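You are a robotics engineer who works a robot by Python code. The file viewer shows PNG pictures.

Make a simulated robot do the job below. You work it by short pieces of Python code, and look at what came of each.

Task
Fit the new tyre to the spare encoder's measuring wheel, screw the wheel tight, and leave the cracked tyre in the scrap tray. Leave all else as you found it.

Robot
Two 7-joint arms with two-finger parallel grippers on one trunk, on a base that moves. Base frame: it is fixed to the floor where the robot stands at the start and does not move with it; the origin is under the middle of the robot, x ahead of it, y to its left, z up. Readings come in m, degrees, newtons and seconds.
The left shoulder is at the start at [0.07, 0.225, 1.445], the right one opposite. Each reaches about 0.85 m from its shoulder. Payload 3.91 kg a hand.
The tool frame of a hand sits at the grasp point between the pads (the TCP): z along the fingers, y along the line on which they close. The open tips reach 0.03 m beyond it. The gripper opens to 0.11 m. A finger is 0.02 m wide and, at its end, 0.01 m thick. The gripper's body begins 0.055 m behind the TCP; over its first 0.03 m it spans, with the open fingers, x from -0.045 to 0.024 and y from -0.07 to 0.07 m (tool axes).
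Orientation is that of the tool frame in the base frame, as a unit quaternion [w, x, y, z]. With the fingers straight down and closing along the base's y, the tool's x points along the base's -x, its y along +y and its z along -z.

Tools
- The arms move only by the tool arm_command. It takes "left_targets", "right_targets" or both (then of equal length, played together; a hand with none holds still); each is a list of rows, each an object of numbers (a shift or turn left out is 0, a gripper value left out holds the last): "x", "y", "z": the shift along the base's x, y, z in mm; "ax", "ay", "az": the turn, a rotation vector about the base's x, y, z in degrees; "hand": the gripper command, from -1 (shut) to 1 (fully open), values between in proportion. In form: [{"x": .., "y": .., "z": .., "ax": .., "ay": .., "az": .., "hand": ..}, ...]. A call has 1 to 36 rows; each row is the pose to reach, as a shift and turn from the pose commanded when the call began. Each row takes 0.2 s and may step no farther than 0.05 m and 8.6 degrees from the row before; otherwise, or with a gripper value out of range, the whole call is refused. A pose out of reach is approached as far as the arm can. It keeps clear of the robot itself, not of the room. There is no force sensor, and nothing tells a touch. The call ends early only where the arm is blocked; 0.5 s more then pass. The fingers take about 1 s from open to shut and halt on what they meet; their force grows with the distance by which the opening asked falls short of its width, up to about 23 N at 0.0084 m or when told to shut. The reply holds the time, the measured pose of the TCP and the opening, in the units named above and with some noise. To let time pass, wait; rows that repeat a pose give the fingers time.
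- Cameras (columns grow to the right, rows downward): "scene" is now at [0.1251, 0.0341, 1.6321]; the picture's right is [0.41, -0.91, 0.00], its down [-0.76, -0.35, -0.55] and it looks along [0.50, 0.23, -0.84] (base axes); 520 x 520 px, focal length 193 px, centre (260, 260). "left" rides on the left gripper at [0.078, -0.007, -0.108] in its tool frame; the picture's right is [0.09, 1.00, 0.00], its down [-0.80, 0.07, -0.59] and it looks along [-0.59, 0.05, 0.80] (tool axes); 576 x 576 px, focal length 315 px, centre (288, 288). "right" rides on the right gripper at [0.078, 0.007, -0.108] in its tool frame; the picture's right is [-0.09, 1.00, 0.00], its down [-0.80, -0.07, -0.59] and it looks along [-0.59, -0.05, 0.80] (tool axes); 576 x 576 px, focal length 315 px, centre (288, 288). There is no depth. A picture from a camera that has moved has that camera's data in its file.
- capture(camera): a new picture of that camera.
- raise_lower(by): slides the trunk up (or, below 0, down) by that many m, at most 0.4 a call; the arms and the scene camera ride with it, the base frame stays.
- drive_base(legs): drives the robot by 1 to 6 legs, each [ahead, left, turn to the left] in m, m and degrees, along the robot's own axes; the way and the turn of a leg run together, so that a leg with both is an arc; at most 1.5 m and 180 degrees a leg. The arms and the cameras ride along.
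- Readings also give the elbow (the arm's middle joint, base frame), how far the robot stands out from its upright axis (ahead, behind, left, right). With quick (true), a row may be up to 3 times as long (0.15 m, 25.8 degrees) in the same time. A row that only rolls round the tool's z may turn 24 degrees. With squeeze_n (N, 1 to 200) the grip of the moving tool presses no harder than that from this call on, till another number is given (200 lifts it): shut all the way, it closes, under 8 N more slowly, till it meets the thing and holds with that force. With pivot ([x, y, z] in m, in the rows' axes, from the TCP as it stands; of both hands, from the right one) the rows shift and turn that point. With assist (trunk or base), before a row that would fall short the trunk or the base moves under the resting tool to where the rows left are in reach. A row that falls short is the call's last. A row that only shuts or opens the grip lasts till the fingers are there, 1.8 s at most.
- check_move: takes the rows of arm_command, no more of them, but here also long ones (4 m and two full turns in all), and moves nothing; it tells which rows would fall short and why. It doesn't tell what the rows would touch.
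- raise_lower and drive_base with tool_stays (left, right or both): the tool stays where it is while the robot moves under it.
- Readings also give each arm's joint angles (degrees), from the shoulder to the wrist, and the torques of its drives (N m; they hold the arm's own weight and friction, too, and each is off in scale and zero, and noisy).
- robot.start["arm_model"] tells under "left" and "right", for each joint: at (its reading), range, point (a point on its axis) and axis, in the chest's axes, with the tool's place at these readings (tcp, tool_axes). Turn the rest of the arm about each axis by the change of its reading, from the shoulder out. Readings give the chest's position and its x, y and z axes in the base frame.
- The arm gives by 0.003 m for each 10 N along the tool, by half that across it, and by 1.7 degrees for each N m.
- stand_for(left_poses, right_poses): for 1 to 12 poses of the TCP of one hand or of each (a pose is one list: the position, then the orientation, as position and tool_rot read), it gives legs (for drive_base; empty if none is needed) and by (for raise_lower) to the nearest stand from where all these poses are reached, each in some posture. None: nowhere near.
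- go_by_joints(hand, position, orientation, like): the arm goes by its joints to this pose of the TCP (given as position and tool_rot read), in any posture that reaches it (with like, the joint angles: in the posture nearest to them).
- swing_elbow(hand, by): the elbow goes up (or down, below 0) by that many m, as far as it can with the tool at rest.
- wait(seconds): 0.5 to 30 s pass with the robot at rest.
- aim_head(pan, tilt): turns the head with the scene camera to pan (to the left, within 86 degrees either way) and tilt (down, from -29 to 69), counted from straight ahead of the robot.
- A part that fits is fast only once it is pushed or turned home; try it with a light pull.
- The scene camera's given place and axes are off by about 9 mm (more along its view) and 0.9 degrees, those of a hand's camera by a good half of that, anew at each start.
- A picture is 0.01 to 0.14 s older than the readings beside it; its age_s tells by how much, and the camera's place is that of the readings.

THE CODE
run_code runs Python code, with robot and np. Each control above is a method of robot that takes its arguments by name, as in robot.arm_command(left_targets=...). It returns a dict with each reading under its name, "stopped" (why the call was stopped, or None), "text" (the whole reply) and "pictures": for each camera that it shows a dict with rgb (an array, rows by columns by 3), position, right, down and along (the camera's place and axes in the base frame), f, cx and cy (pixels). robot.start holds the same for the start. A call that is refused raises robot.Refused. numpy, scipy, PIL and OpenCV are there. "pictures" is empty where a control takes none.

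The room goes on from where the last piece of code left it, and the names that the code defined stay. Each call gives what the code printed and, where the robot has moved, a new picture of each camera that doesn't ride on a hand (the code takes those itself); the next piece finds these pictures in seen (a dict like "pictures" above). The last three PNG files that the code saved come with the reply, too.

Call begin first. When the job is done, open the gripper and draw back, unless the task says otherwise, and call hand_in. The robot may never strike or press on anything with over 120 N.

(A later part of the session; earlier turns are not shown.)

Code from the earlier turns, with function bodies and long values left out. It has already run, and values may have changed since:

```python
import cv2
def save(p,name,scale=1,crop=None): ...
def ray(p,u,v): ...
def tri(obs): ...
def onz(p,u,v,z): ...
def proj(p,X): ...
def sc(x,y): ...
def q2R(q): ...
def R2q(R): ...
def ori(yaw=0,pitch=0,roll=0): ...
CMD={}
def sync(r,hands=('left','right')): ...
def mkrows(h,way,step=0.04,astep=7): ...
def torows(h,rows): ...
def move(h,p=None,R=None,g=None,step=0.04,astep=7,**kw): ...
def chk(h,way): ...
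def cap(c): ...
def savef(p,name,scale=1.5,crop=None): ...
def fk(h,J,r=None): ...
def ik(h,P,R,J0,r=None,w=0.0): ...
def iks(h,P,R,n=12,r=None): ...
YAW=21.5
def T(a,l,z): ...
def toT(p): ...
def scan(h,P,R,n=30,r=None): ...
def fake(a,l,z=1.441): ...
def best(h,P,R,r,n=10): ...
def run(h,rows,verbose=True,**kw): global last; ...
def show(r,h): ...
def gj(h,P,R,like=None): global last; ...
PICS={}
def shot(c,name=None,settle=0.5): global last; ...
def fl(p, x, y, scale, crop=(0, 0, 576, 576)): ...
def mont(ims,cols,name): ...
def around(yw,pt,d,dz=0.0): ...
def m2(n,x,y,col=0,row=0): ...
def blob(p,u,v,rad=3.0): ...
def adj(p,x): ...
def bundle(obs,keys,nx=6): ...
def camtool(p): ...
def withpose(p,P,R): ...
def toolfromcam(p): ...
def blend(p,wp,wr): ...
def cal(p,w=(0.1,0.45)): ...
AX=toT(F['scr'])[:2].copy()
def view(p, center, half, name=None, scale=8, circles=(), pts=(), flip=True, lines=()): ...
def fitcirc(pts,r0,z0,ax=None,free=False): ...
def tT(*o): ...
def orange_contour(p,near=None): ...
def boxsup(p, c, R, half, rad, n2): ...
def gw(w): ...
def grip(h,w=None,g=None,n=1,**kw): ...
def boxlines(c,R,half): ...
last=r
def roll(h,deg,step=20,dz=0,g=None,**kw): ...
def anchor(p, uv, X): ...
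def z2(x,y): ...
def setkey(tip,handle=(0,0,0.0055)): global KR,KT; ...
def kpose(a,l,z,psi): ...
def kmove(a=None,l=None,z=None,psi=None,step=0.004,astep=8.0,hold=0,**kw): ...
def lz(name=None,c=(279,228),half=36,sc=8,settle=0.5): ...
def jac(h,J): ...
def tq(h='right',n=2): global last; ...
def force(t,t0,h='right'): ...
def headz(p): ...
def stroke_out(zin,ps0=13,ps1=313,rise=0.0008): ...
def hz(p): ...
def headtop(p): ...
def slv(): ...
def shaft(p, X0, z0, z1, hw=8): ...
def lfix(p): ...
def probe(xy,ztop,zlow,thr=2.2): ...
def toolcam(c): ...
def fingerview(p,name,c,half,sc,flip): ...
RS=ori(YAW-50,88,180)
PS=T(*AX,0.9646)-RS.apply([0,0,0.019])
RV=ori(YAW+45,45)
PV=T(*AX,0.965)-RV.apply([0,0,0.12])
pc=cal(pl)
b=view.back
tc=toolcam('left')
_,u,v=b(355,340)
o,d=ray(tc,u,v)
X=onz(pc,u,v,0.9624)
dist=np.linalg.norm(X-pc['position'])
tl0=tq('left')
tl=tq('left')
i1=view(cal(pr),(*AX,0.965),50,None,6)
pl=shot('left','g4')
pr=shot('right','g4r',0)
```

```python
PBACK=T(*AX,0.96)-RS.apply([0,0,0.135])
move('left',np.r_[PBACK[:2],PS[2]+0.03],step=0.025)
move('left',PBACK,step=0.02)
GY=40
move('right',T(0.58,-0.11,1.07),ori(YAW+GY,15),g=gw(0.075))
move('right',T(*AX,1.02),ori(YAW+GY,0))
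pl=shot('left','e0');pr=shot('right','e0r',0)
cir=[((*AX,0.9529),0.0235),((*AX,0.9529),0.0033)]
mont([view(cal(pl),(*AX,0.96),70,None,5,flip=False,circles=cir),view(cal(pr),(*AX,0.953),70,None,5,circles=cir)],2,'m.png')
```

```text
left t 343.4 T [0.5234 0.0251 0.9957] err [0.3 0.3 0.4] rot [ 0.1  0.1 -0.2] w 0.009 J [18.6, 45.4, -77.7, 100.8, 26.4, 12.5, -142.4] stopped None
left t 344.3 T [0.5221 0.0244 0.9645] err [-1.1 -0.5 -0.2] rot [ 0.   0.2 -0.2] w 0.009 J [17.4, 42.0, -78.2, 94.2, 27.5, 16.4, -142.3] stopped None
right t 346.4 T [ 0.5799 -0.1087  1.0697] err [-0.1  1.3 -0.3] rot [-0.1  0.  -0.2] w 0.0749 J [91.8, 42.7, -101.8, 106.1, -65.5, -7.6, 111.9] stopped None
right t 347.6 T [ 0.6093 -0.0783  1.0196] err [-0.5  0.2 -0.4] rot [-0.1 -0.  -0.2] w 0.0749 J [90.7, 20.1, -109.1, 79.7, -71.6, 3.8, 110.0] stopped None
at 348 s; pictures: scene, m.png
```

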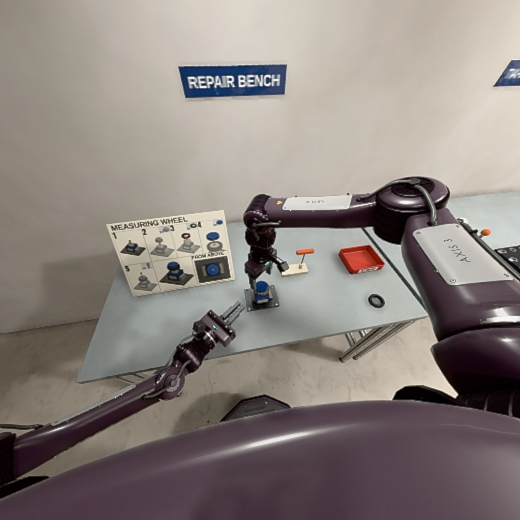

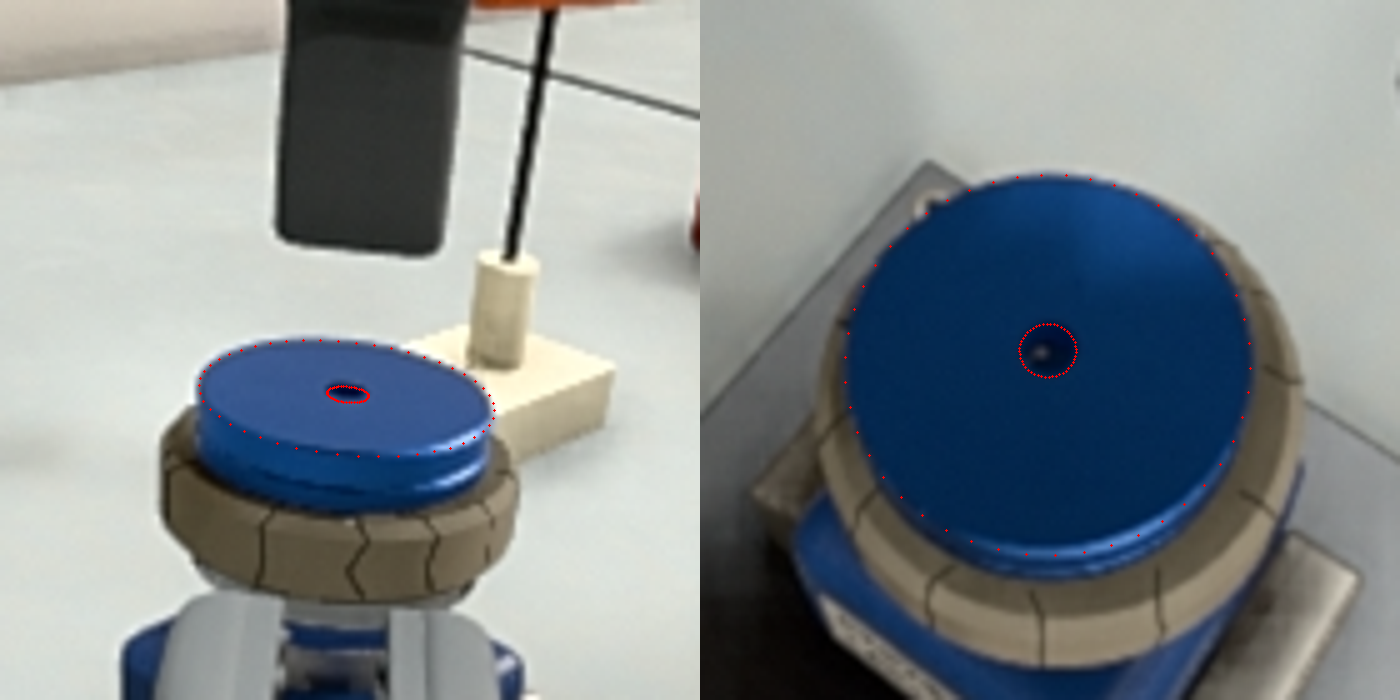

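```python
GY=100;RG=ori(YAW+GY,0)
move('right',T(*AX,1.0),RG,g=gw(0.058))
move('right',T(*AX,0.9752),step=0.008)
def both(name,z=0.953,c=None,hl=70,hr=80,cir=()):
    pl=shot('left',name+'l');pr=shot('right',name+'r',0);c=(*AX,z) if c is None else c
    a=view(cal(pl),c,hl,None,5,flip=False,circles=cir);b=view(cal(pr),c,hr,None,5,circles=cir)
    return [cv2.resize(a,(600,600),interpolation=cv2.INTER_AREA),cv2.resize(b,(600,600),interpolation=cv2.INTER_AREA)]
ims=both('e1')
grip('right',g=-1,n=2,squeeze_n=15)
DGRIP=(CMD['right'][0].copy(),CMD['right'][1]);t0=tq()
move('right',T(*AX,0.9792),step=0.001);print(force(tq(),t0))
ims+=both('e2')
mont(ims,2,'m.png')
```

```text
right t 351.0 T [ 0.6093 -0.0789  0.9997] err [-0.6 -0.4 -0.3] rot [-0.1  0.2 -0.2] w 0.0579 J [96.0, 16.7, -121.4, 80.6, -61.4, 10.1, 54.8] stopped None
right t 352.2 T [ 0.609  -0.0772  0.9738] err [-0.9  1.3 -1.4] rot [-0.1  0.2 -0.1] w 0.0579 J [92.9, 15.6, -122.3, 78.0, -59.5, 8.8, 53.9] stopped None
right t 353.8 T [ 0.6094 -0.0774  0.9741] err [-0.4  1.1 -1.1] rot [-0.2  0.  -0.2] w 0.047 J [92.9, 15.7, -122.3, 78.1, -59.6, 8.6, 54.0] stopped None
right t 356.0 T [ 0.6089 -0.0785  0.9784] err [-1.  -0.  -0.8] rot [-0.2  0.3 -0.2] w 0.0466 J [93.3, 15.8, -122.1, 78.3, -60.0, 9.0, 53.9] stopped None
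[-2.4  0.1  0.3]
at 357 s; pictures: scene, m.png
```

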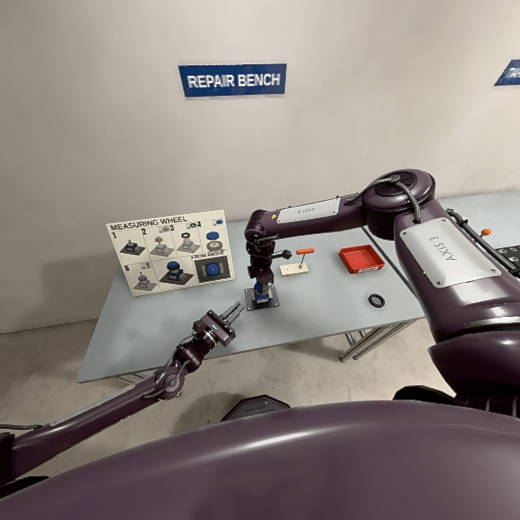

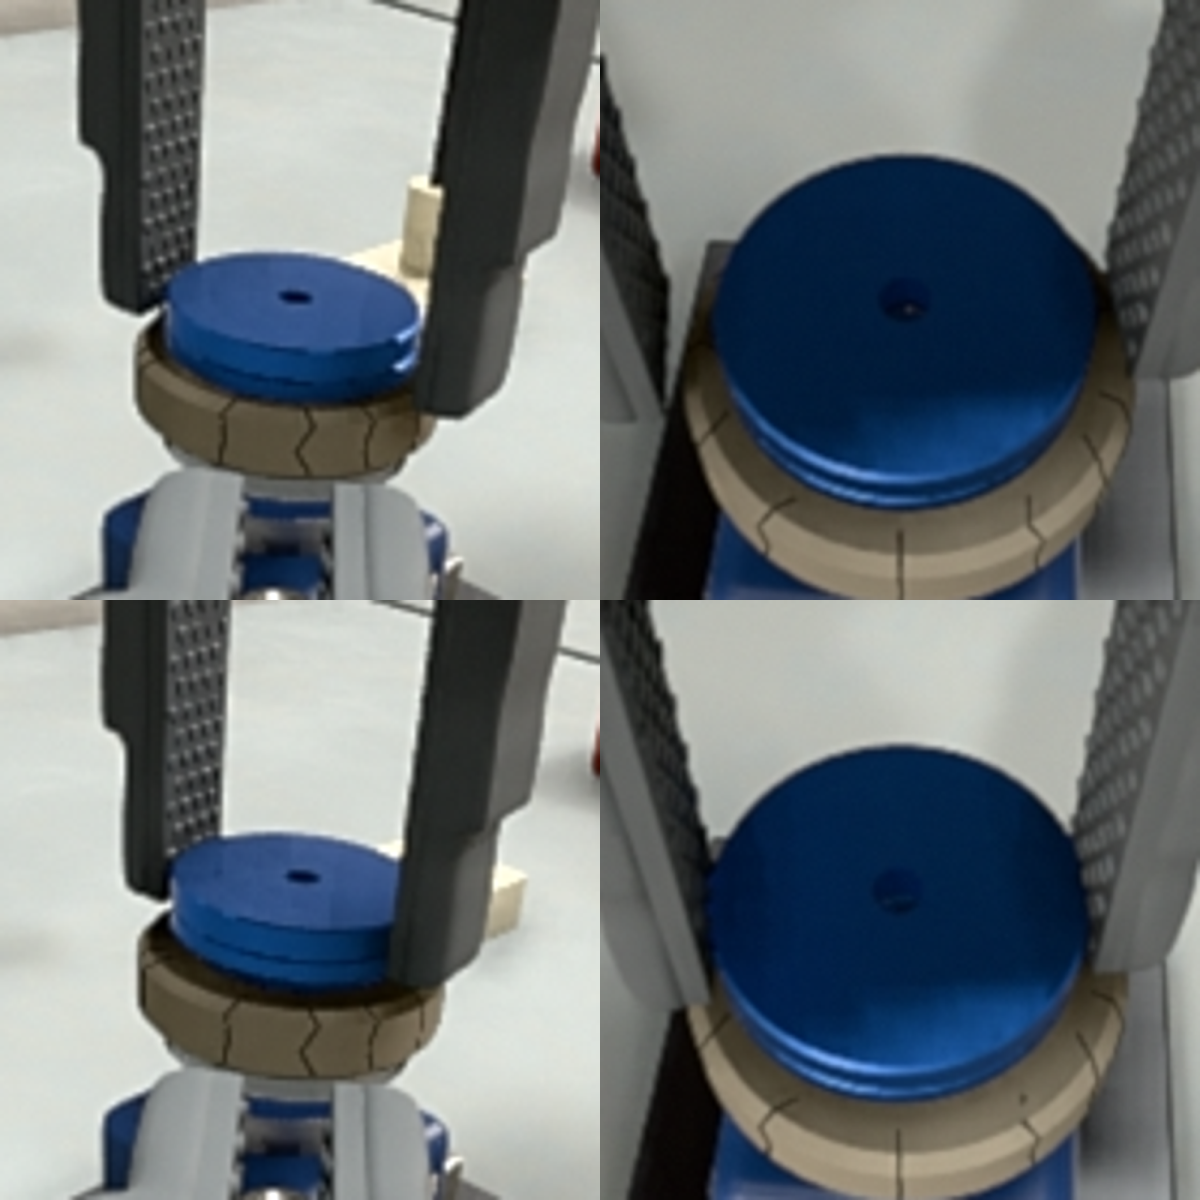

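```python
move('right',T(*AX,0.99),step=0.003,squeeze_n=20)
move('right',T(*AX,1.03),step=0.01)
ims=both('e3',z=0.97,hl=80,hr=100)
move('right',T(0.56,-0.25,1.03),step=0.03)
pl=shot('left','e4l')
ims.append(view(cal(pl),(*AX,0.94),50,None,6,flip=False))
mont(ims,3,'m.png')
```

```text
right t 358.7 T [ 0.6083 -0.0772  0.9905] err [-1.5  1.3  0.5] rot [-0.2  0.3 -0.2] w 0.0465 J [94.5, 16.3, -121.3, 79.4, -61.2, 9.4, 54.3] stopped None
right t 359.9 T [ 0.6092 -0.0778  1.03  ] err [-0.7  0.7  0. ] rot [-0.2  0.3 -0.2] w 0.0465 J [98.6, 18.1, -118.9, 82.7, -65.1, 11.2, 55.0] stopped None
right t 362.2 T [ 0.5588 -0.25    1.0291] err [-1.2  0.  -0.9] rot [0.  0.2 0.1] w 0.0465 J [104.1, 48.4, -125.1, 100.5, -64.2, 4.8, 40.1] stopped None
at 363 s; pictures: scene, m.png
```

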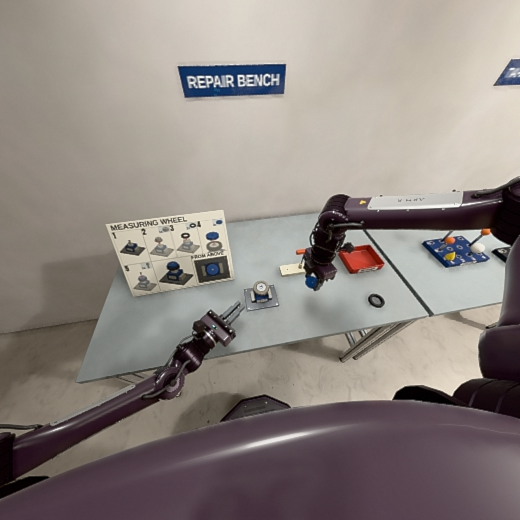

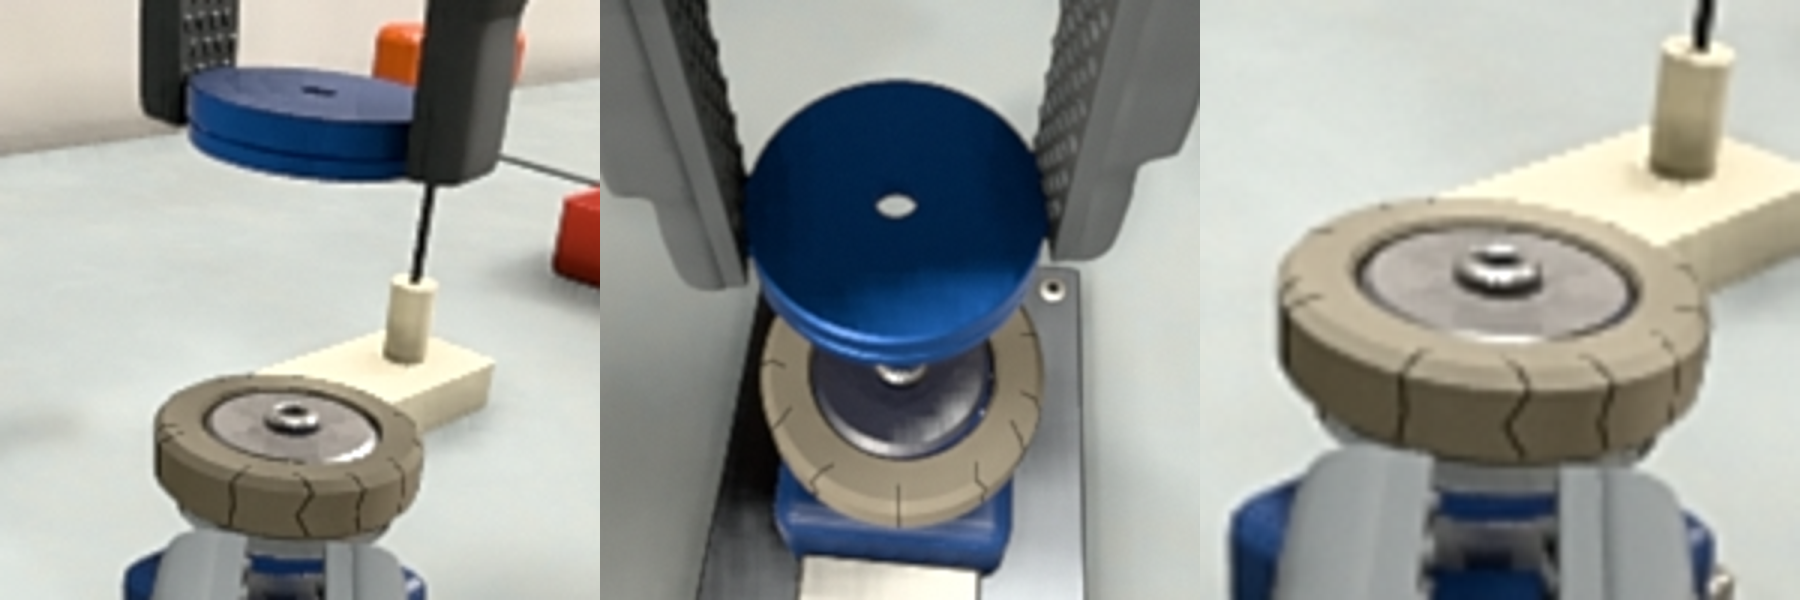

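```python
DP=np.array([0.56,-0.25])
move('right',T(*DP,0.905),step=0.025)
move('right',T(*DP,0.8945),step=0.004,verbose=False);t0=tq()
for z in [0.893,0.8918,0.8908]:
    move('right',T(*DP,z));f_=force(tq(n=1),t0);print(z,f_)
    if f_[2]>2:break
DZ=z
grip('right',0.06,n=2)
p1=shot('right','dp0')
move('right',T(*DP,0.96),step=0.02)
p2=shot('right','dp1')
cir=[((*DP,0.8695),0.0235)]
mont([view(cal(p1),(*DP,0.87),80,None,4,circles=cir),view(cal(p2),(*DP,0.87),80,None,4,circles=cir)],2,'m.png')
```

```text
right t 364.9 T [ 0.5596 -0.2488  0.9028] err [-0.4  1.2 -2.2] rot [0.  0.2 0.1] w 0.0465 J [86.2, 42.0, -125.3, 87.0, -52.0, -1.0, 35.5] stopped None
right t 367.3 T [ 0.5579 -0.2494  0.893 ] err [-2.1  0.6  0. ] rot [0.  0.2 0.1] w 0.0465 J [81.5, 42.2, -121.0, 84.4, -52.8, -3.0, 32.9] stopped None
0.893 [-0.1 -0.2  1.2]
right t 368.3 T [ 0.5592 -0.2502  0.8913] err [-0.8 -0.2 -0.5] rot [0.  0.2 0.1] w 0.0465 J [81.4, 41.9, -120.9, 84.0, -52.7, -2.8, 32.7] stopped None
0.8918 [0.  0.  0.5]
right t 369.5 T [ 0.5579 -0.2498  0.8903] err [-2.1  0.2 -0.5] rot [0.  0.2 0.1] w 0.0465 J [81.3, 42.0, -121.0, 84.1, -52.6, -2.9, 32.8] stopped None
0.8908 [-0.3 -0.2  0.8]
right t 370.9 T [ 0.5582 -0.2501  0.8905] err [-1.8 -0.1 -0.3] rot [0.2 0.1 0.1] w 0.0597 J [81.3, 42.0, -120.9, 84.0, -52.7, -2.8, 32.7] stopped None
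right t 372.7 T [ 0.561  -0.2505  0.9592] err [ 1.  -0.5 -0.8] rot [0.2 0.1 0.1] w 0.0597 J [88.9, 47.4, -117.7, 92.9, -61.5, -2.1, 34.9] stopped None
at 373 s; pictures: scene, m.png
```

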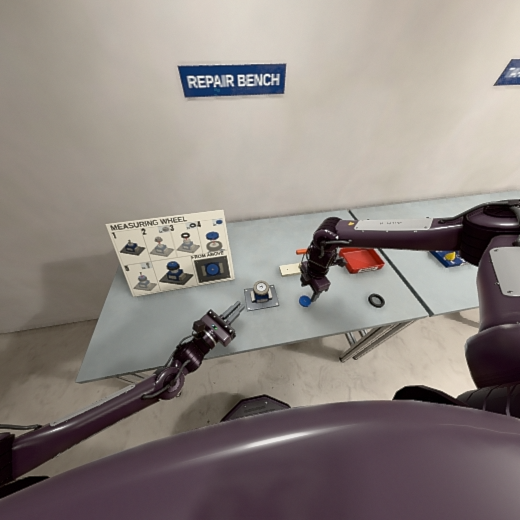

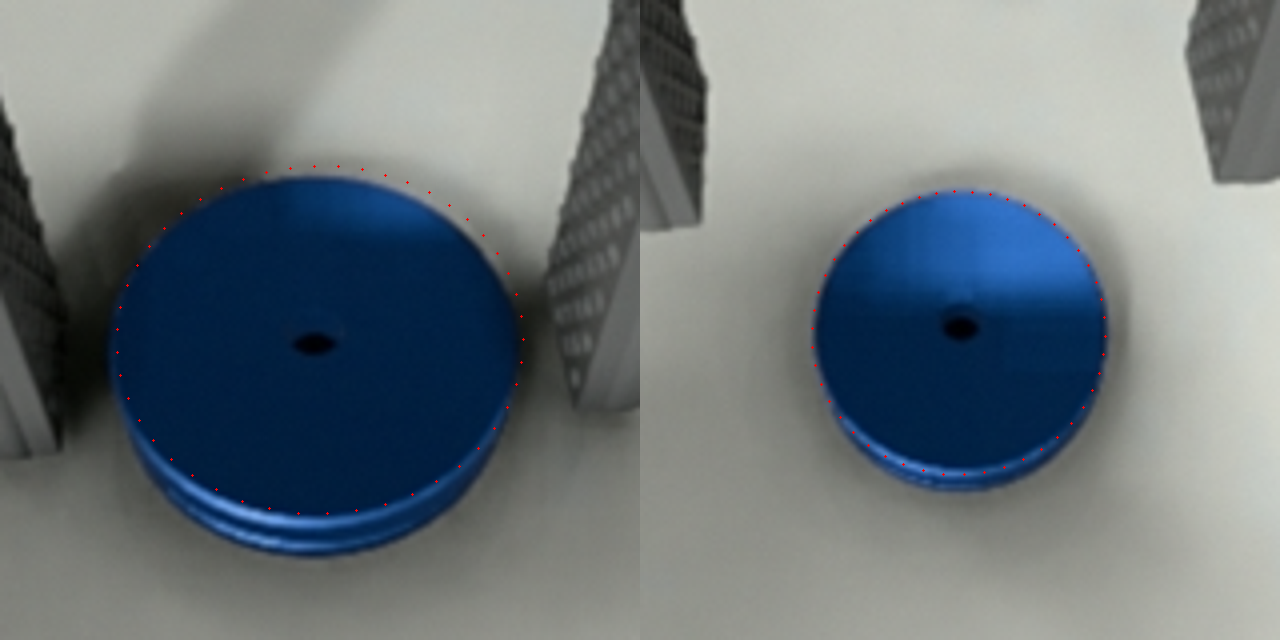

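```python
move('right',T(*DP,1.03),step=0.03,g=gw(0.075),verbose=False)
move('right',T(*AX,1.03),step=0.03)
move('right',T(*AX,0.995),step=0.02,verbose=False)
ims=both('o0',z=0.94,hl=55,hr=70,cir=[((*AX,0.9435),0.0185),((*AX,0.9465),0.006)])
move('right',T(*AX,0.9605),step=0.008)
grip('right',g=-1,n=2,squeeze_n=15);t0=tq()
p=shot('right','o1',0)
move('right',T(*AX,0.9665),step=0.001);print(force(tq(),t0))
ims+=both('o2',z=0.94,hl=55,hr=90)
mont(ims,2,'m.png')
```

```text
right t 376.7 T [ 0.6106 -0.0792  1.0281] err [ 0.7 -0.7 -1.9] rot [0.  0.3 0.1] w 0.0746 J [91.2, 20.5, -108.5, 80.0, -72.2, 4.3, 49.8] stopped None
right t 380.1 T [ 0.6093 -0.0784  0.9601] err [-0.6  0.2 -0.4] rot [0.  0.3 0.1] w 0.0746 J [84.5, 17.4, -112.7, 73.4, -65.1, 1.8, 47.3] stopped None
right t 381.6 T [ 0.6092 -0.0784  0.9601] err [-0.6  0.1 -0.4] rot [-0.1  0.1  0.1] w 0.0583 J [84.5, 17.5, -112.7, 73.6, -65.1, 1.5, 47.4] stopped None
right t 384.1 T [ 0.6103 -0.0794  0.9664] err [ 0.4 -0.9 -0.1] rot [-0.1  0.1  0.1] w 0.0583 J [85.1, 17.7, -112.4, 74.0, -65.7, 1.7, 47.5] stopped None
[-0.4  0.1 -0.4]
at 386 s; pictures: scene, m.png
```

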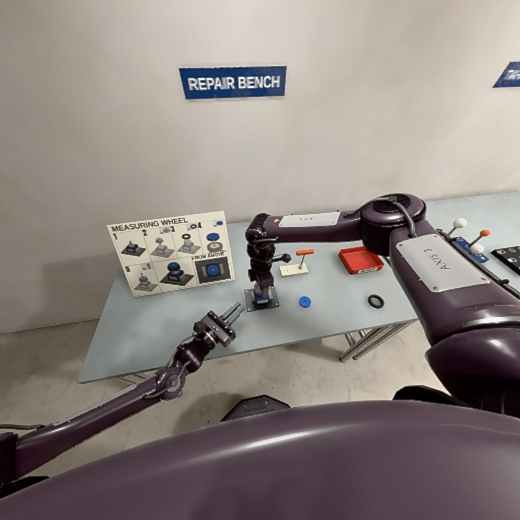

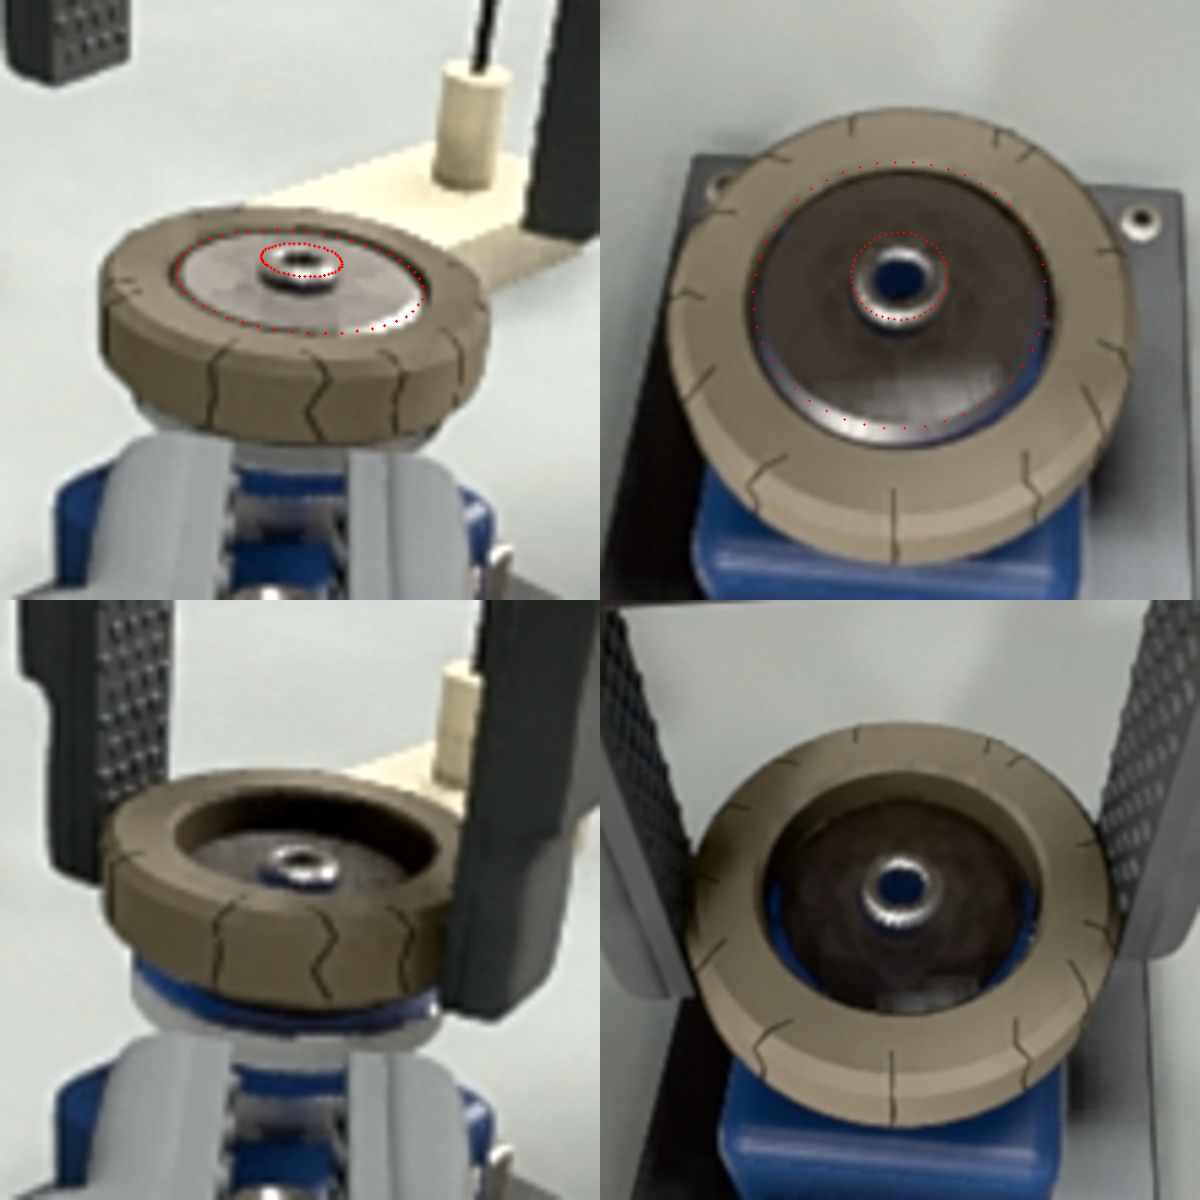

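```python
move('right',T(*AX,0.985),step=0.004,squeeze_n=20,verbose=False)
move('right',T(*AX,1.03),step=0.015)
move('right',T(0.56,-0.25,1.03),step=0.03)
pl=shot('left','hub0');view(cal(pl),(*AX,0.935),50,'a.png',7,flip=False)
TP=np.array([0.712,-0.572])
chk('right',[(T(0.56,-0.45,1.03),ori(YAW+60,0)),(T(*TP,0.98),ori(YAW+0,0)),(T(*TP,0.895),ori(YAW+0,0))])
print(toT(last['chest position']),last['stands out'])
for dl in [-0.15,-0.25]:
    print(dl,best('right',T(*TP,0.895),ori(YAW,0),fake(0.092,0.015+dl,1.37)),best('left',CMD['left'][0],CMD['left'][1],fake(0.092,0.015+dl,1.37)))
```

```text
right t 388.0 T [ 0.6082 -0.0777  1.0293] err [-1.6  0.8 -0.7] rot [-0.1  0.2  0.1] w 0.0583 J [91.0, 20.5, -108.3, 80.2, -72.4, 3.8, 50.0] stopped None
right t 390.4 T [ 0.5608 -0.25    1.0299] err [ 0.8 -0.  -0.1] rot [-0.1  0.1  0.1] w 0.0583 J [95.8, 50.6, -113.9, 98.7, -70.2, 0.6, 37.3] stopped None
right hand would fall short: row 2, 3 (row 2: joint 3 at its end (1 is at the shoulder); short by 0.061 m and 18.0 degrees; no clear posture reaches the last pose from here; it does with the base 0.1 m ahead and 0.0 to the left and the trunk moved by -0.15; with assist the robot looks for a place from which the rows are in reach)
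[0.0894 0.0151 1.3807] [0.535, 0.265, 0.483, 0.523]
-0.15 [([52, 17, 12, 19, -1, -73, -20], 17)] [([20, 60, -83, 93, 36, 30, -127], 44)]
-0.25 [([74, 14, -137, 21, -50, 37, 118], 9), ([74, 8, 142, 19, 51, 37, -139], 4), ([45, 14, 3, 33, -35, -76, 23], 30)] [([14, 66, -76, 86, 40, 42, -118], 44)]
at 391 s; pictures: scene, a.png
```

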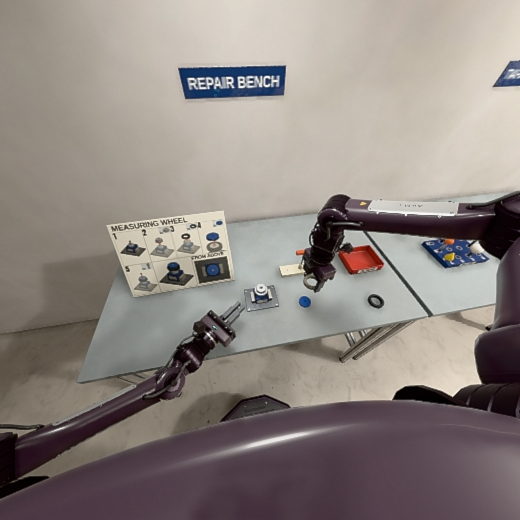

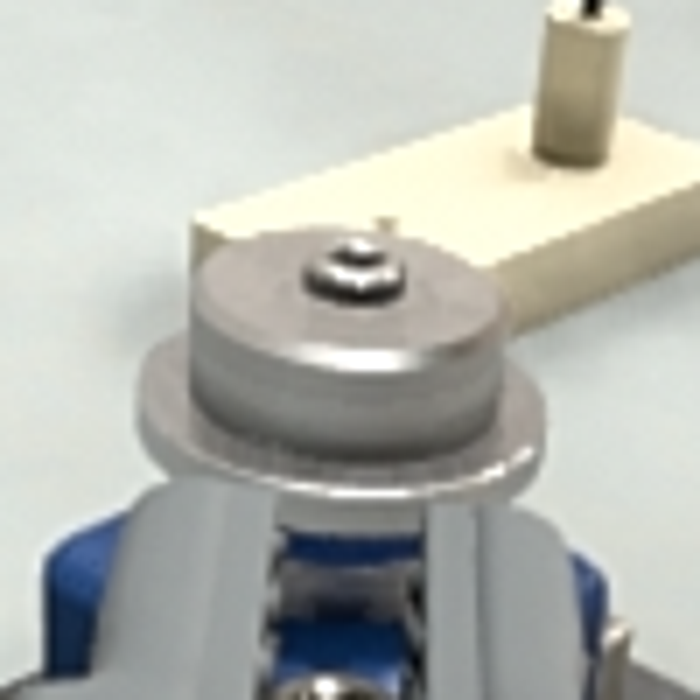

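```python
BASE0=last['robot x, y, heading'];print(BASE0)
rel=(CMD['right'][0]-np.array(last['right_position']))
r=robot.drive_base(legs=[[0.03,-0.25,0]],tool_stays='left');print(r['text']);last=r
show(r,'left')
sync(r,['right']);print(toT(CMD['right'][0]),np.degrees((CMD['right'][1]*RG.inv()).as_rotvec()))
chk('right',[(T(0.65,-0.55,1.0),ori(YAW+40,0)),(T(*TP,0.96),ori(YAW+0,0)),(T(*TP,0.895),ori(YAW+0,0))])
```

```text
[0.0736, 0.0462, 21.5]
t: 396.6
left_position: [0.4763, 0.2159, 0.9655]
left_tool_rot: [0.173, 0.697, -0.178, 0.672]
left_gripper_width: 0.009
left_joint angles: [6.2, 67.3, -70.4, 87.8, 40.1, 43.4, -121.2]
left_joint torques: [6.23, 10.42, 3.58, 1.25, 1.54, 0.68, 0.12]
left_elbow: [0.1012, 0.3164, 1.2475]
right_position: [0.7301, -0.2477, 1.031]
right_tool_rot: [0.001, 0.873, -0.488, 0.0]
right_gripper_width: 0.0583
right_joint angles: [95.7, 50.7, -113.9, 98.7, -70.2, 0.6, 37.3]
right_joint torques: [14.3, -0.93, 7.42, -0.41, 0.04, 0.07, -0.05]
right_elbow: [0.6075, -0.4914, 1.3933]
trunk travel left (down, up): [-0.876, 0.064]
robot x, y, heading: [0.1929, -0.173, 21.4]
stands out: [0.535, 0.265, 0.561, 0.523]
chest position: [0.1958, -0.175, 1.3803]
chest axes: [[0.9312, 0.3645, -0.0032], [-0.3645, 0.9312, 0.0], [0.003, 0.0011, 1.0]]
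head pan, tilt: [-9.9, 49.9]
left t 396.6 T [0.5223 0.0263 0.9655] err [-0.9  1.5  0.8] rot [-0.   0.1 -0.3] w 0.009 J [6.2, 67.3, -70.4, 87.8, 40.1, 43.4, -121.2] stopped None
[ 0.5885 -0.498   1.031 ] [-0.1     0.056   0.0903]
every row is in reach
at 397 s; pictures: scene
```

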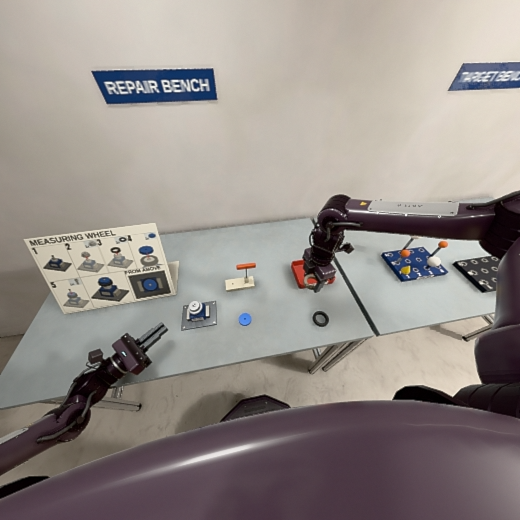

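```python
ERR={'right':[],'left':[]}
_show=show
def show(r,h):
    _show(r,h);ERR[h].append(np.r_[np.array(r[h+'_position'])-CMD[h][0],(q2R(r[h+'_tool_rot'])*CMD[h][1].inv()).as_rotvec()])
move('right',T(0.65,-0.55,1.0),ori(YAW+40,0))
move('right',T(*TP,0.96),ori(YAW+0,0),step=0.02)
p=shot('right','tr0')
view(cal(p),(*TP,0.87),170,'a.png',3,circles=[((*TP,0.863),0.03)])
```

```text
right t 398.8 T [ 0.6507 -0.5503  0.9992] err [ 0.7 -0.3 -0.8] rot [ 0.1  0.1 -0.2] w 0.0583 J [89.0, 46.8, -109.6, 77.9, -69.7, 3.7, 81.9] stopped None
right t 401.0 T [ 0.7127 -0.572   0.9584] err [ 0.7  0.  -1.6] rot [0.3 0.2 0.1] w 0.0583 J [79.8, 33.1, -104.1, 46.7, -69.5, 7.1, 105.7] stopped None
at 402 s; pictures: scene, a.png
```

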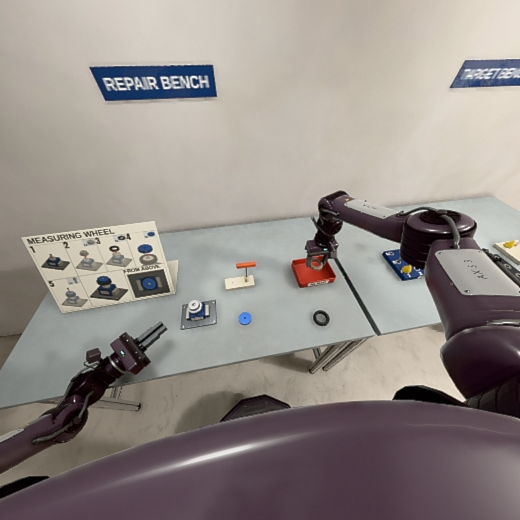

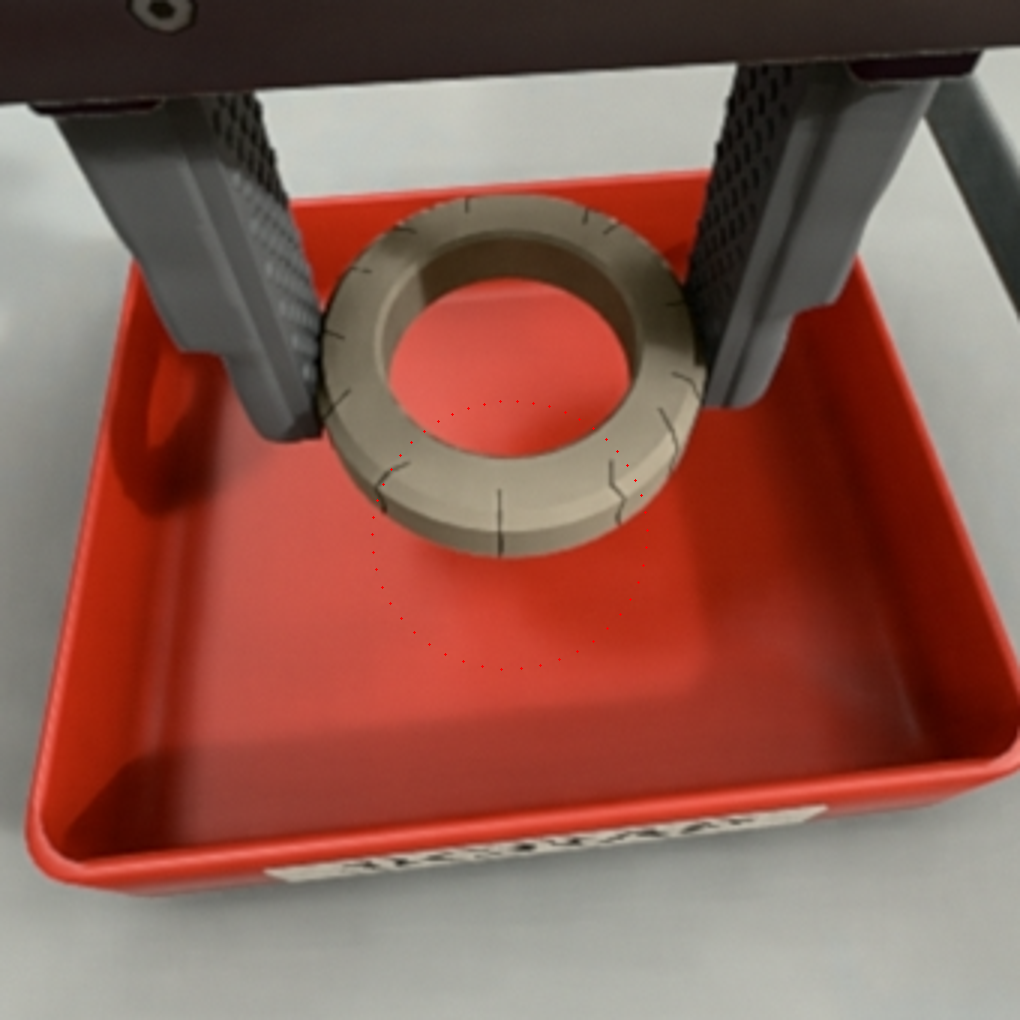

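```python
TP=np.array([0.708,-0.572])
move('right',T(*TP,0.905),step=0.012)
move('right',T(*TP,0.900),step=0.003);t0=tq()
for z in [0.8975,0.896,0.8945,0.893]:
    move('right',T(*TP,z));f_=force(tq(n=1),t0);print(z,f_)
    if f_[2]>2.5:break
grip('right',0.075,n=2)
move('right',T(*TP,0.97),step=0.015)
p=shot('right','tr1')
view(cal(p),(*TP,0.87),170,'a.png',2)
```

```text
right t 402.9 T [ 0.7093 -0.573   0.9024] err [ 1.3 -1.  -2.6] rot [0.3 0.2 0.1] w 0.0583 J [73.3, 28.3, -104.9, 37.6, -63.9, 8.5, 103.0] stopped None
right t 403.6 T [ 0.7083 -0.572   0.8988] err [ 0.3 -0.  -1.2] rot [0.3 0.2 0.1] w 0.0583 J [72.8, 27.8, -105.0, 36.8, -63.6, 8.7, 102.8] stopped None
right t 405.2 T [ 0.7104 -0.574   0.8953] err [ 2.4 -2.  -2.2] rot [0.3 0.2 0.1] w 0.0583 J [72.4, 27.0, -105.3, 35.3, -63.3, 9.2, 102.4] stopped None
0.8975 [ 0.1 -0.1 -0. ]
right t 406.2 T [ 0.7095 -0.5738  0.8949] err [ 1.5 -1.8 -1.1] rot [0.3 0.2 0.1] w 0.0583 J [72.3, 26.8, -105.3, 34.9, -63.2, 9.4, 102.2] stopped None
0.896 [-0.1  0.5  0.2]
right t 407.3 T [ 0.7114 -0.5731  0.8932] err [ 3.4 -1.1 -1.3] rot [0.2 0.2 0.1] w 0.0583 J [72.2, 26.6, -105.4, 34.6, -63.1, 9.4, 102.2] stopped None
0.8945 [-0.1 -0.4  0.9]
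right t 408.2 T [ 0.7114 -0.573   0.8931] err [ 3.4 -1.   0.1] rot [0.  0.  0.1] w 0.0583 J [72.1, 26.3, -105.5, 34.0, -63.1, 9.5, 102.1] stopped None
0.893 [-0.9 -0.3  4.4]
right t 409.6 T [ 0.7102 -0.5732  0.8943] err [ 2.2 -1.2  1.3] rot [-0.  -0.1 -0. ] w 0.0754 J [72.1, 26.1, -105.5, 33.9, -63.1, 9.6, 102.1] stopped None
right t 411.3 T [ 0.7089 -0.5732  0.9695] err [ 0.9 -1.2 -0.5] rot [ 0.   0.1 -0. ] w 0.0755 J [81.3, 35.1, -104.3, 50.5, -70.3, 6.5, 107.3] stopped None
at 412 s; pictures: scene, a.png
```

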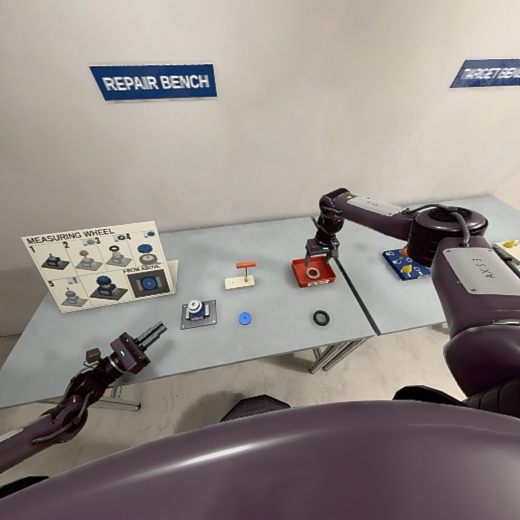

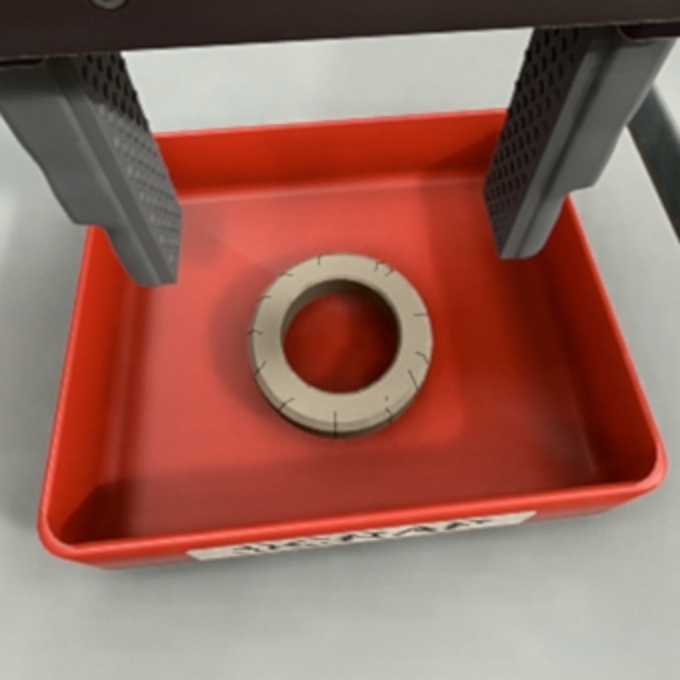

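```python
NP=np.array([0.5087,-0.5347])
move('right',T(*NP,0.97),ori(YAW+30,0),g=gw(0.08))
move('right',T(*NP,0.925),step=0.015)
p=shot('right','n0')
view(cal(p),(*NP,0.874),80,'a.png',6,circles=[((*NP,0.874),0.028),((*NP,0.874),0.0203)])
```

```text
right t 413.6 T [ 0.5085 -0.5347  0.9695] err [-0.2  0.  -0.5] rot [ 0.   0.  -0.2] w 0.0801 J [79.7, 65.4, -105.7, 109.2, -67.4, -12.3, 101.9] stopped None
right t 415.3 T [ 0.5097 -0.535   0.9242] err [ 1.  -0.3 -0.8] rot [-0.1 -0.  -0.2] w 0.0801 J [74.0, 62.1, -107.2, 103.4, -60.7, -14.4, 98.8] stopped None
at 416 s; pictures: scene, a.png
```

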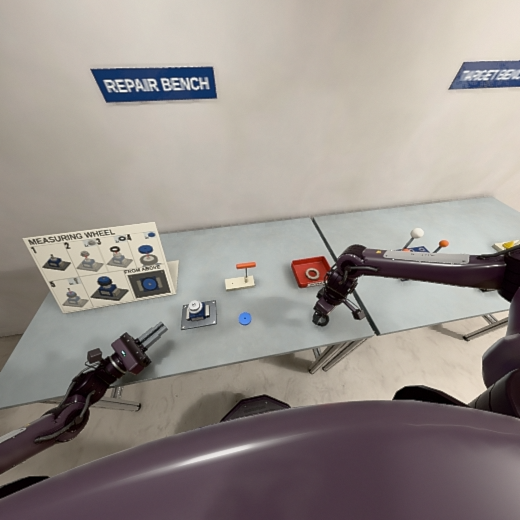

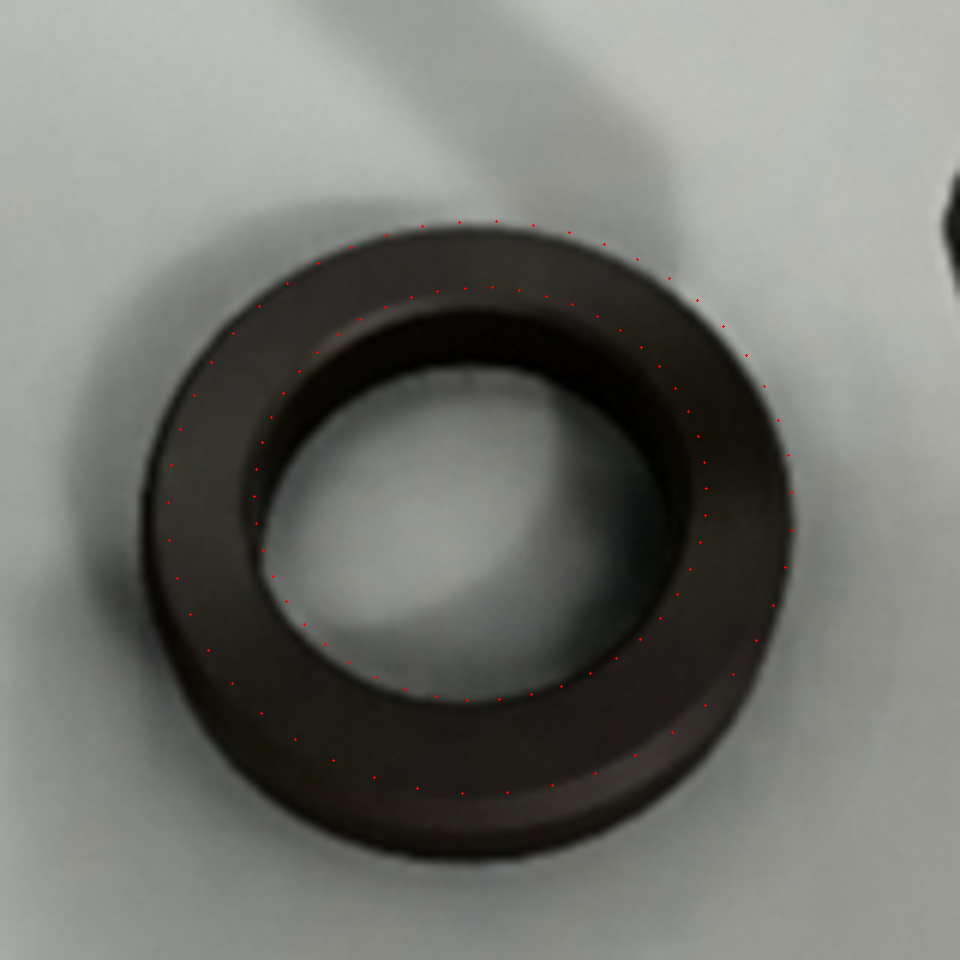

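```python
NP=NP+[-0.00095,0.00084]
move('right',T(*NP,0.8928),step=0.008)
grip('right',0.064);grip('right',g=-1,n=2,squeeze_n=20)
shot('right','n1')
move('right',T(*NP,0.91),step=0.005,verbose=False)
move('right',T(0.55,-0.50,1.03),ori(YAW+60,0),step=0.03)
p=shot('right','n2')
mont([PICS[n]['rgb'][::-1,::-1][200:450,150:430] for n in ['o1','n1','n2']],3,'m.png')
print(np.mean(ERR['right'],0)*1000)
```

```text
right t 417.2 T [ 0.5082 -0.5346  0.893 ] err [ 0.5 -0.7  0.2] rot [-0.1 -0.  -0.2] w 0.0801 J [72.3, 59.6, -110.5, 99.8, -55.8, -14.7, 97.4] stopped None
right t 417.9 T [ 0.5093 -0.5351  0.8925] err [ 1.6 -1.2 -0.3] rot [-0.1  0.1 -0.2] w 0.0643 J [72.3, 59.4, -110.4, 99.7, -56.0, -14.7, 97.6] stopped None
right t 418.9 T [ 0.5097 -0.5341  0.893 ] err [ 2.  -0.2  0.2] rot [-0.3  0.3 -0.2] w 0.059 J [72.3, 59.2, -110.3, 99.3, -56.1, -14.4, 97.5] stopped None
right t 422.1 T [ 0.5505 -0.5006  1.0297] err [ 0.5 -0.6 -0.3] rot [0.1 0.  0.1] w 0.059 J [89.1, 58.1, -104.2, 107.3, -75.5, -5.0, 78.3] stopped None
[ 1.5749 -0.2319 -0.7125  0.4296  2.1624 -0.6829]
at 423 s; pictures: scene, m.png
```

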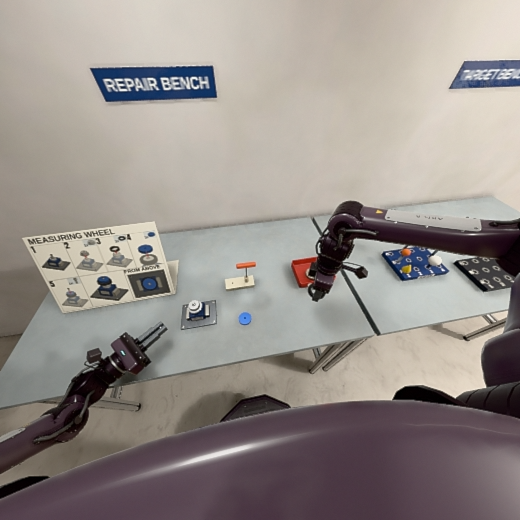

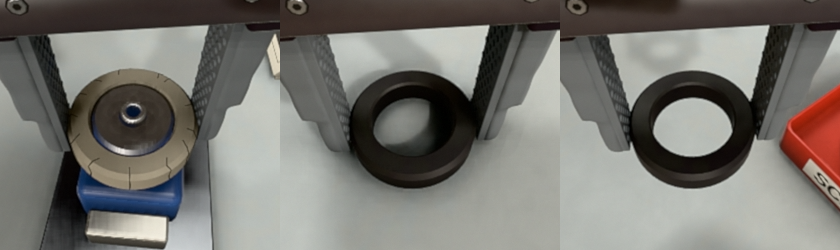

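```python
r=robot.drive_base(legs=[[-0.02,0.25,0]],tool_stays='left');last=r
print(r['stopped'],r['robot x, y, heading'],toT(r['chest position']));show(r,'left')
sync(r,['right']);print(toT(CMD['right'][0]));ERR['right']=[]
move('right',T(0.56,-0.2,1.03),RG)
move('right',T(0.59,-0.12,1.03),RG)
move('right',T(*AX,1.03),RG)
move('right',T(*AX,1.005),RG,step=0.008)
print(np.mean(ERR['right'],0)*1000)
cir=[((*AX,0.9425),0.0185),((*AX,0.9455),0.006)]
ims=both('f0',z=0.95,hl=60,hr=90,cir=cir);mont(ims,2,'m.png')
```

```text
None [0.0809, 0.0507, 21.4] [0.0981 0.0175 1.3754]
left t 428.0 T [0.5208 0.0291 0.9658] err [-2.3  4.3  1.1] rot [ 0.1  0.1 -0.2] w 0.009 J [15.2, 42.8, -76.8, 96.1, 26.9, 16.4, -144.0] stopped None
[ 0.5318 -0.25    1.0289]
right t 429.6 T [ 0.5595 -0.1995  1.0305] err [-0.5  0.5  0.5] rot [ 0.1 -0.3  0.2] w 0.059 J [91.3, 47.2, -106.4, 102.0, -74.3, -2.7, 44.0] stopped None
right t 430.7 T [ 0.5913 -0.1203  1.0303] err [ 1.3 -0.3  0.3] rot [ 0.1 -0.1 -0.1] w 0.059 J [94.6, 30.5, -111.2, 92.5, -70.8, 3.0, 51.7] stopped None
right t 431.6 T [ 0.6098 -0.0788  1.0305] err [-0.1 -0.3  0.5] rot [ 0.1 -0.1 -0.1] w 0.059 J [93.2, 22.1, -109.7, 84.3, -71.6, 4.6, 52.4] stopped None
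right t 432.8 T [ 0.6106 -0.0781  1.0045] err [ 0.7  0.4 -0.5] rot [ 0.1 -0.1 -0.1] w 0.059 J [91.7, 20.9, -112.4, 82.6, -68.3, 4.2, 52.0] stopped None
[ 0.286   0.2023  0.2     2.3739 -1.9027 -0.0288]
at 433 s; pictures: scene, m.png
```

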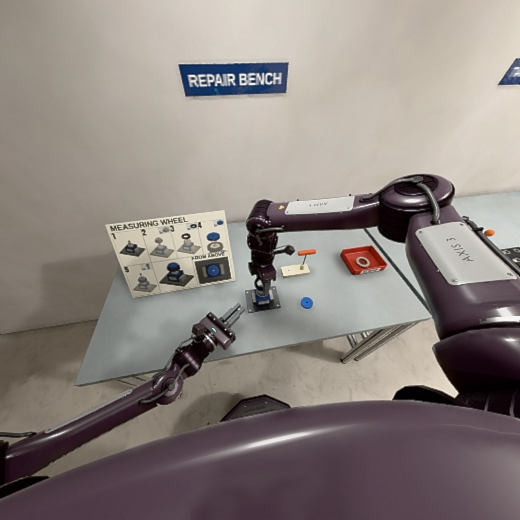

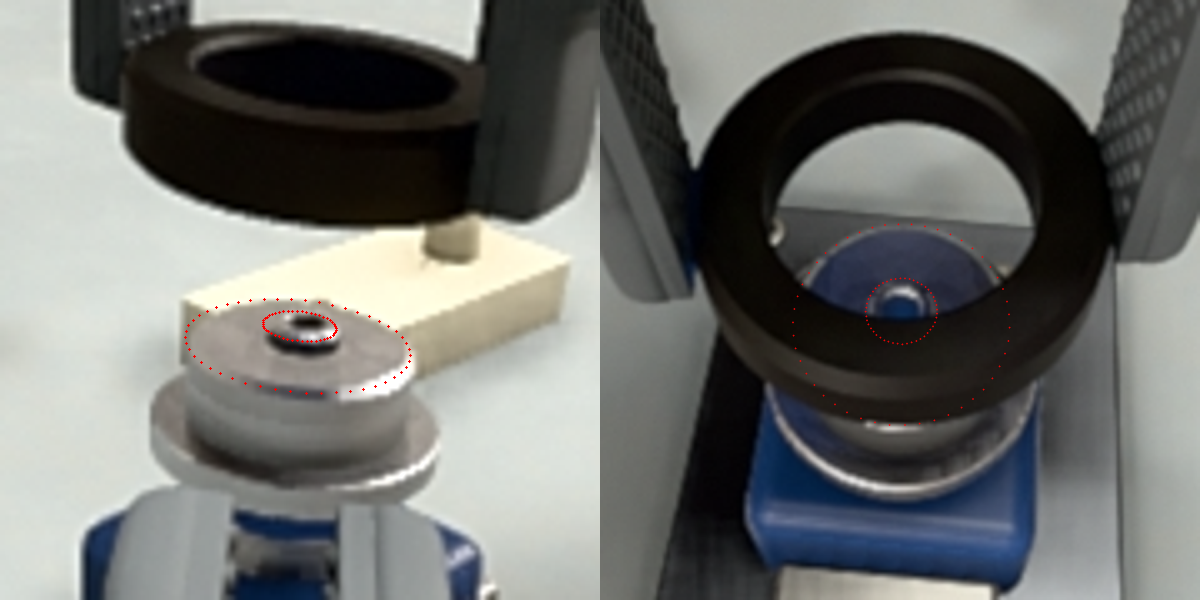

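```python
sync(last,['left']);ERR['left']=[]
move('right',T(*AX,0.979),step=0.006);t0=tq()
ims=both('f1',z=0.94,hl=60,hr=90)
for z in [0.976,0.9735,0.971,0.967,0.964,0.9625,0.9612,0.960]:
    move('right',T(*AX,z),step=0.002,verbose=False);f_=force(tq(n=1),t0);print(z,f_,toT(last['right_position']))
    if f_[2]>4:break
ims+=both('f2',z=0.94,hl=60,hr=90);mont(ims,2,'m.png')
```

```text
right t 434.7 T [ 0.6099 -0.0795  0.979 ] err [ 0.1 -1.   0. ] rot [ 0.1 -0.1 -0.1] w 0.059 J [88.9, 20.0, -113.4, 80.1, -66.1, 2.8, 50.9] stopped None
0.976 [ 0.1  0.2 -0. ] [ 0.6089 -0.079   0.9766]
0.9735 [ 0.3 -0.2 -0.2] [ 0.6093 -0.0771  0.9745]
0.971 [-0.2 -0.3 -0.6] [ 0.6101 -0.0775  0.972 ]
0.967 [ 0.  -0.4  0.2] [ 0.6097 -0.0779  0.9664]
0.964 [ 1.1 -0.9 -0.4] [ 0.6106 -0.0783  0.966 ]
0.9625 [ 1.8 -2.   1.5] [ 0.6096 -0.078   0.9638]
0.9612 [ 1.9 -2.6  3.1] [ 0.6094 -0.0774  0.9629]
0.96 [ 1.4 -2.5  4.1] [ 0.6094 -0.0774  0.9629]
at 446 s; pictures: scene, m.png
```

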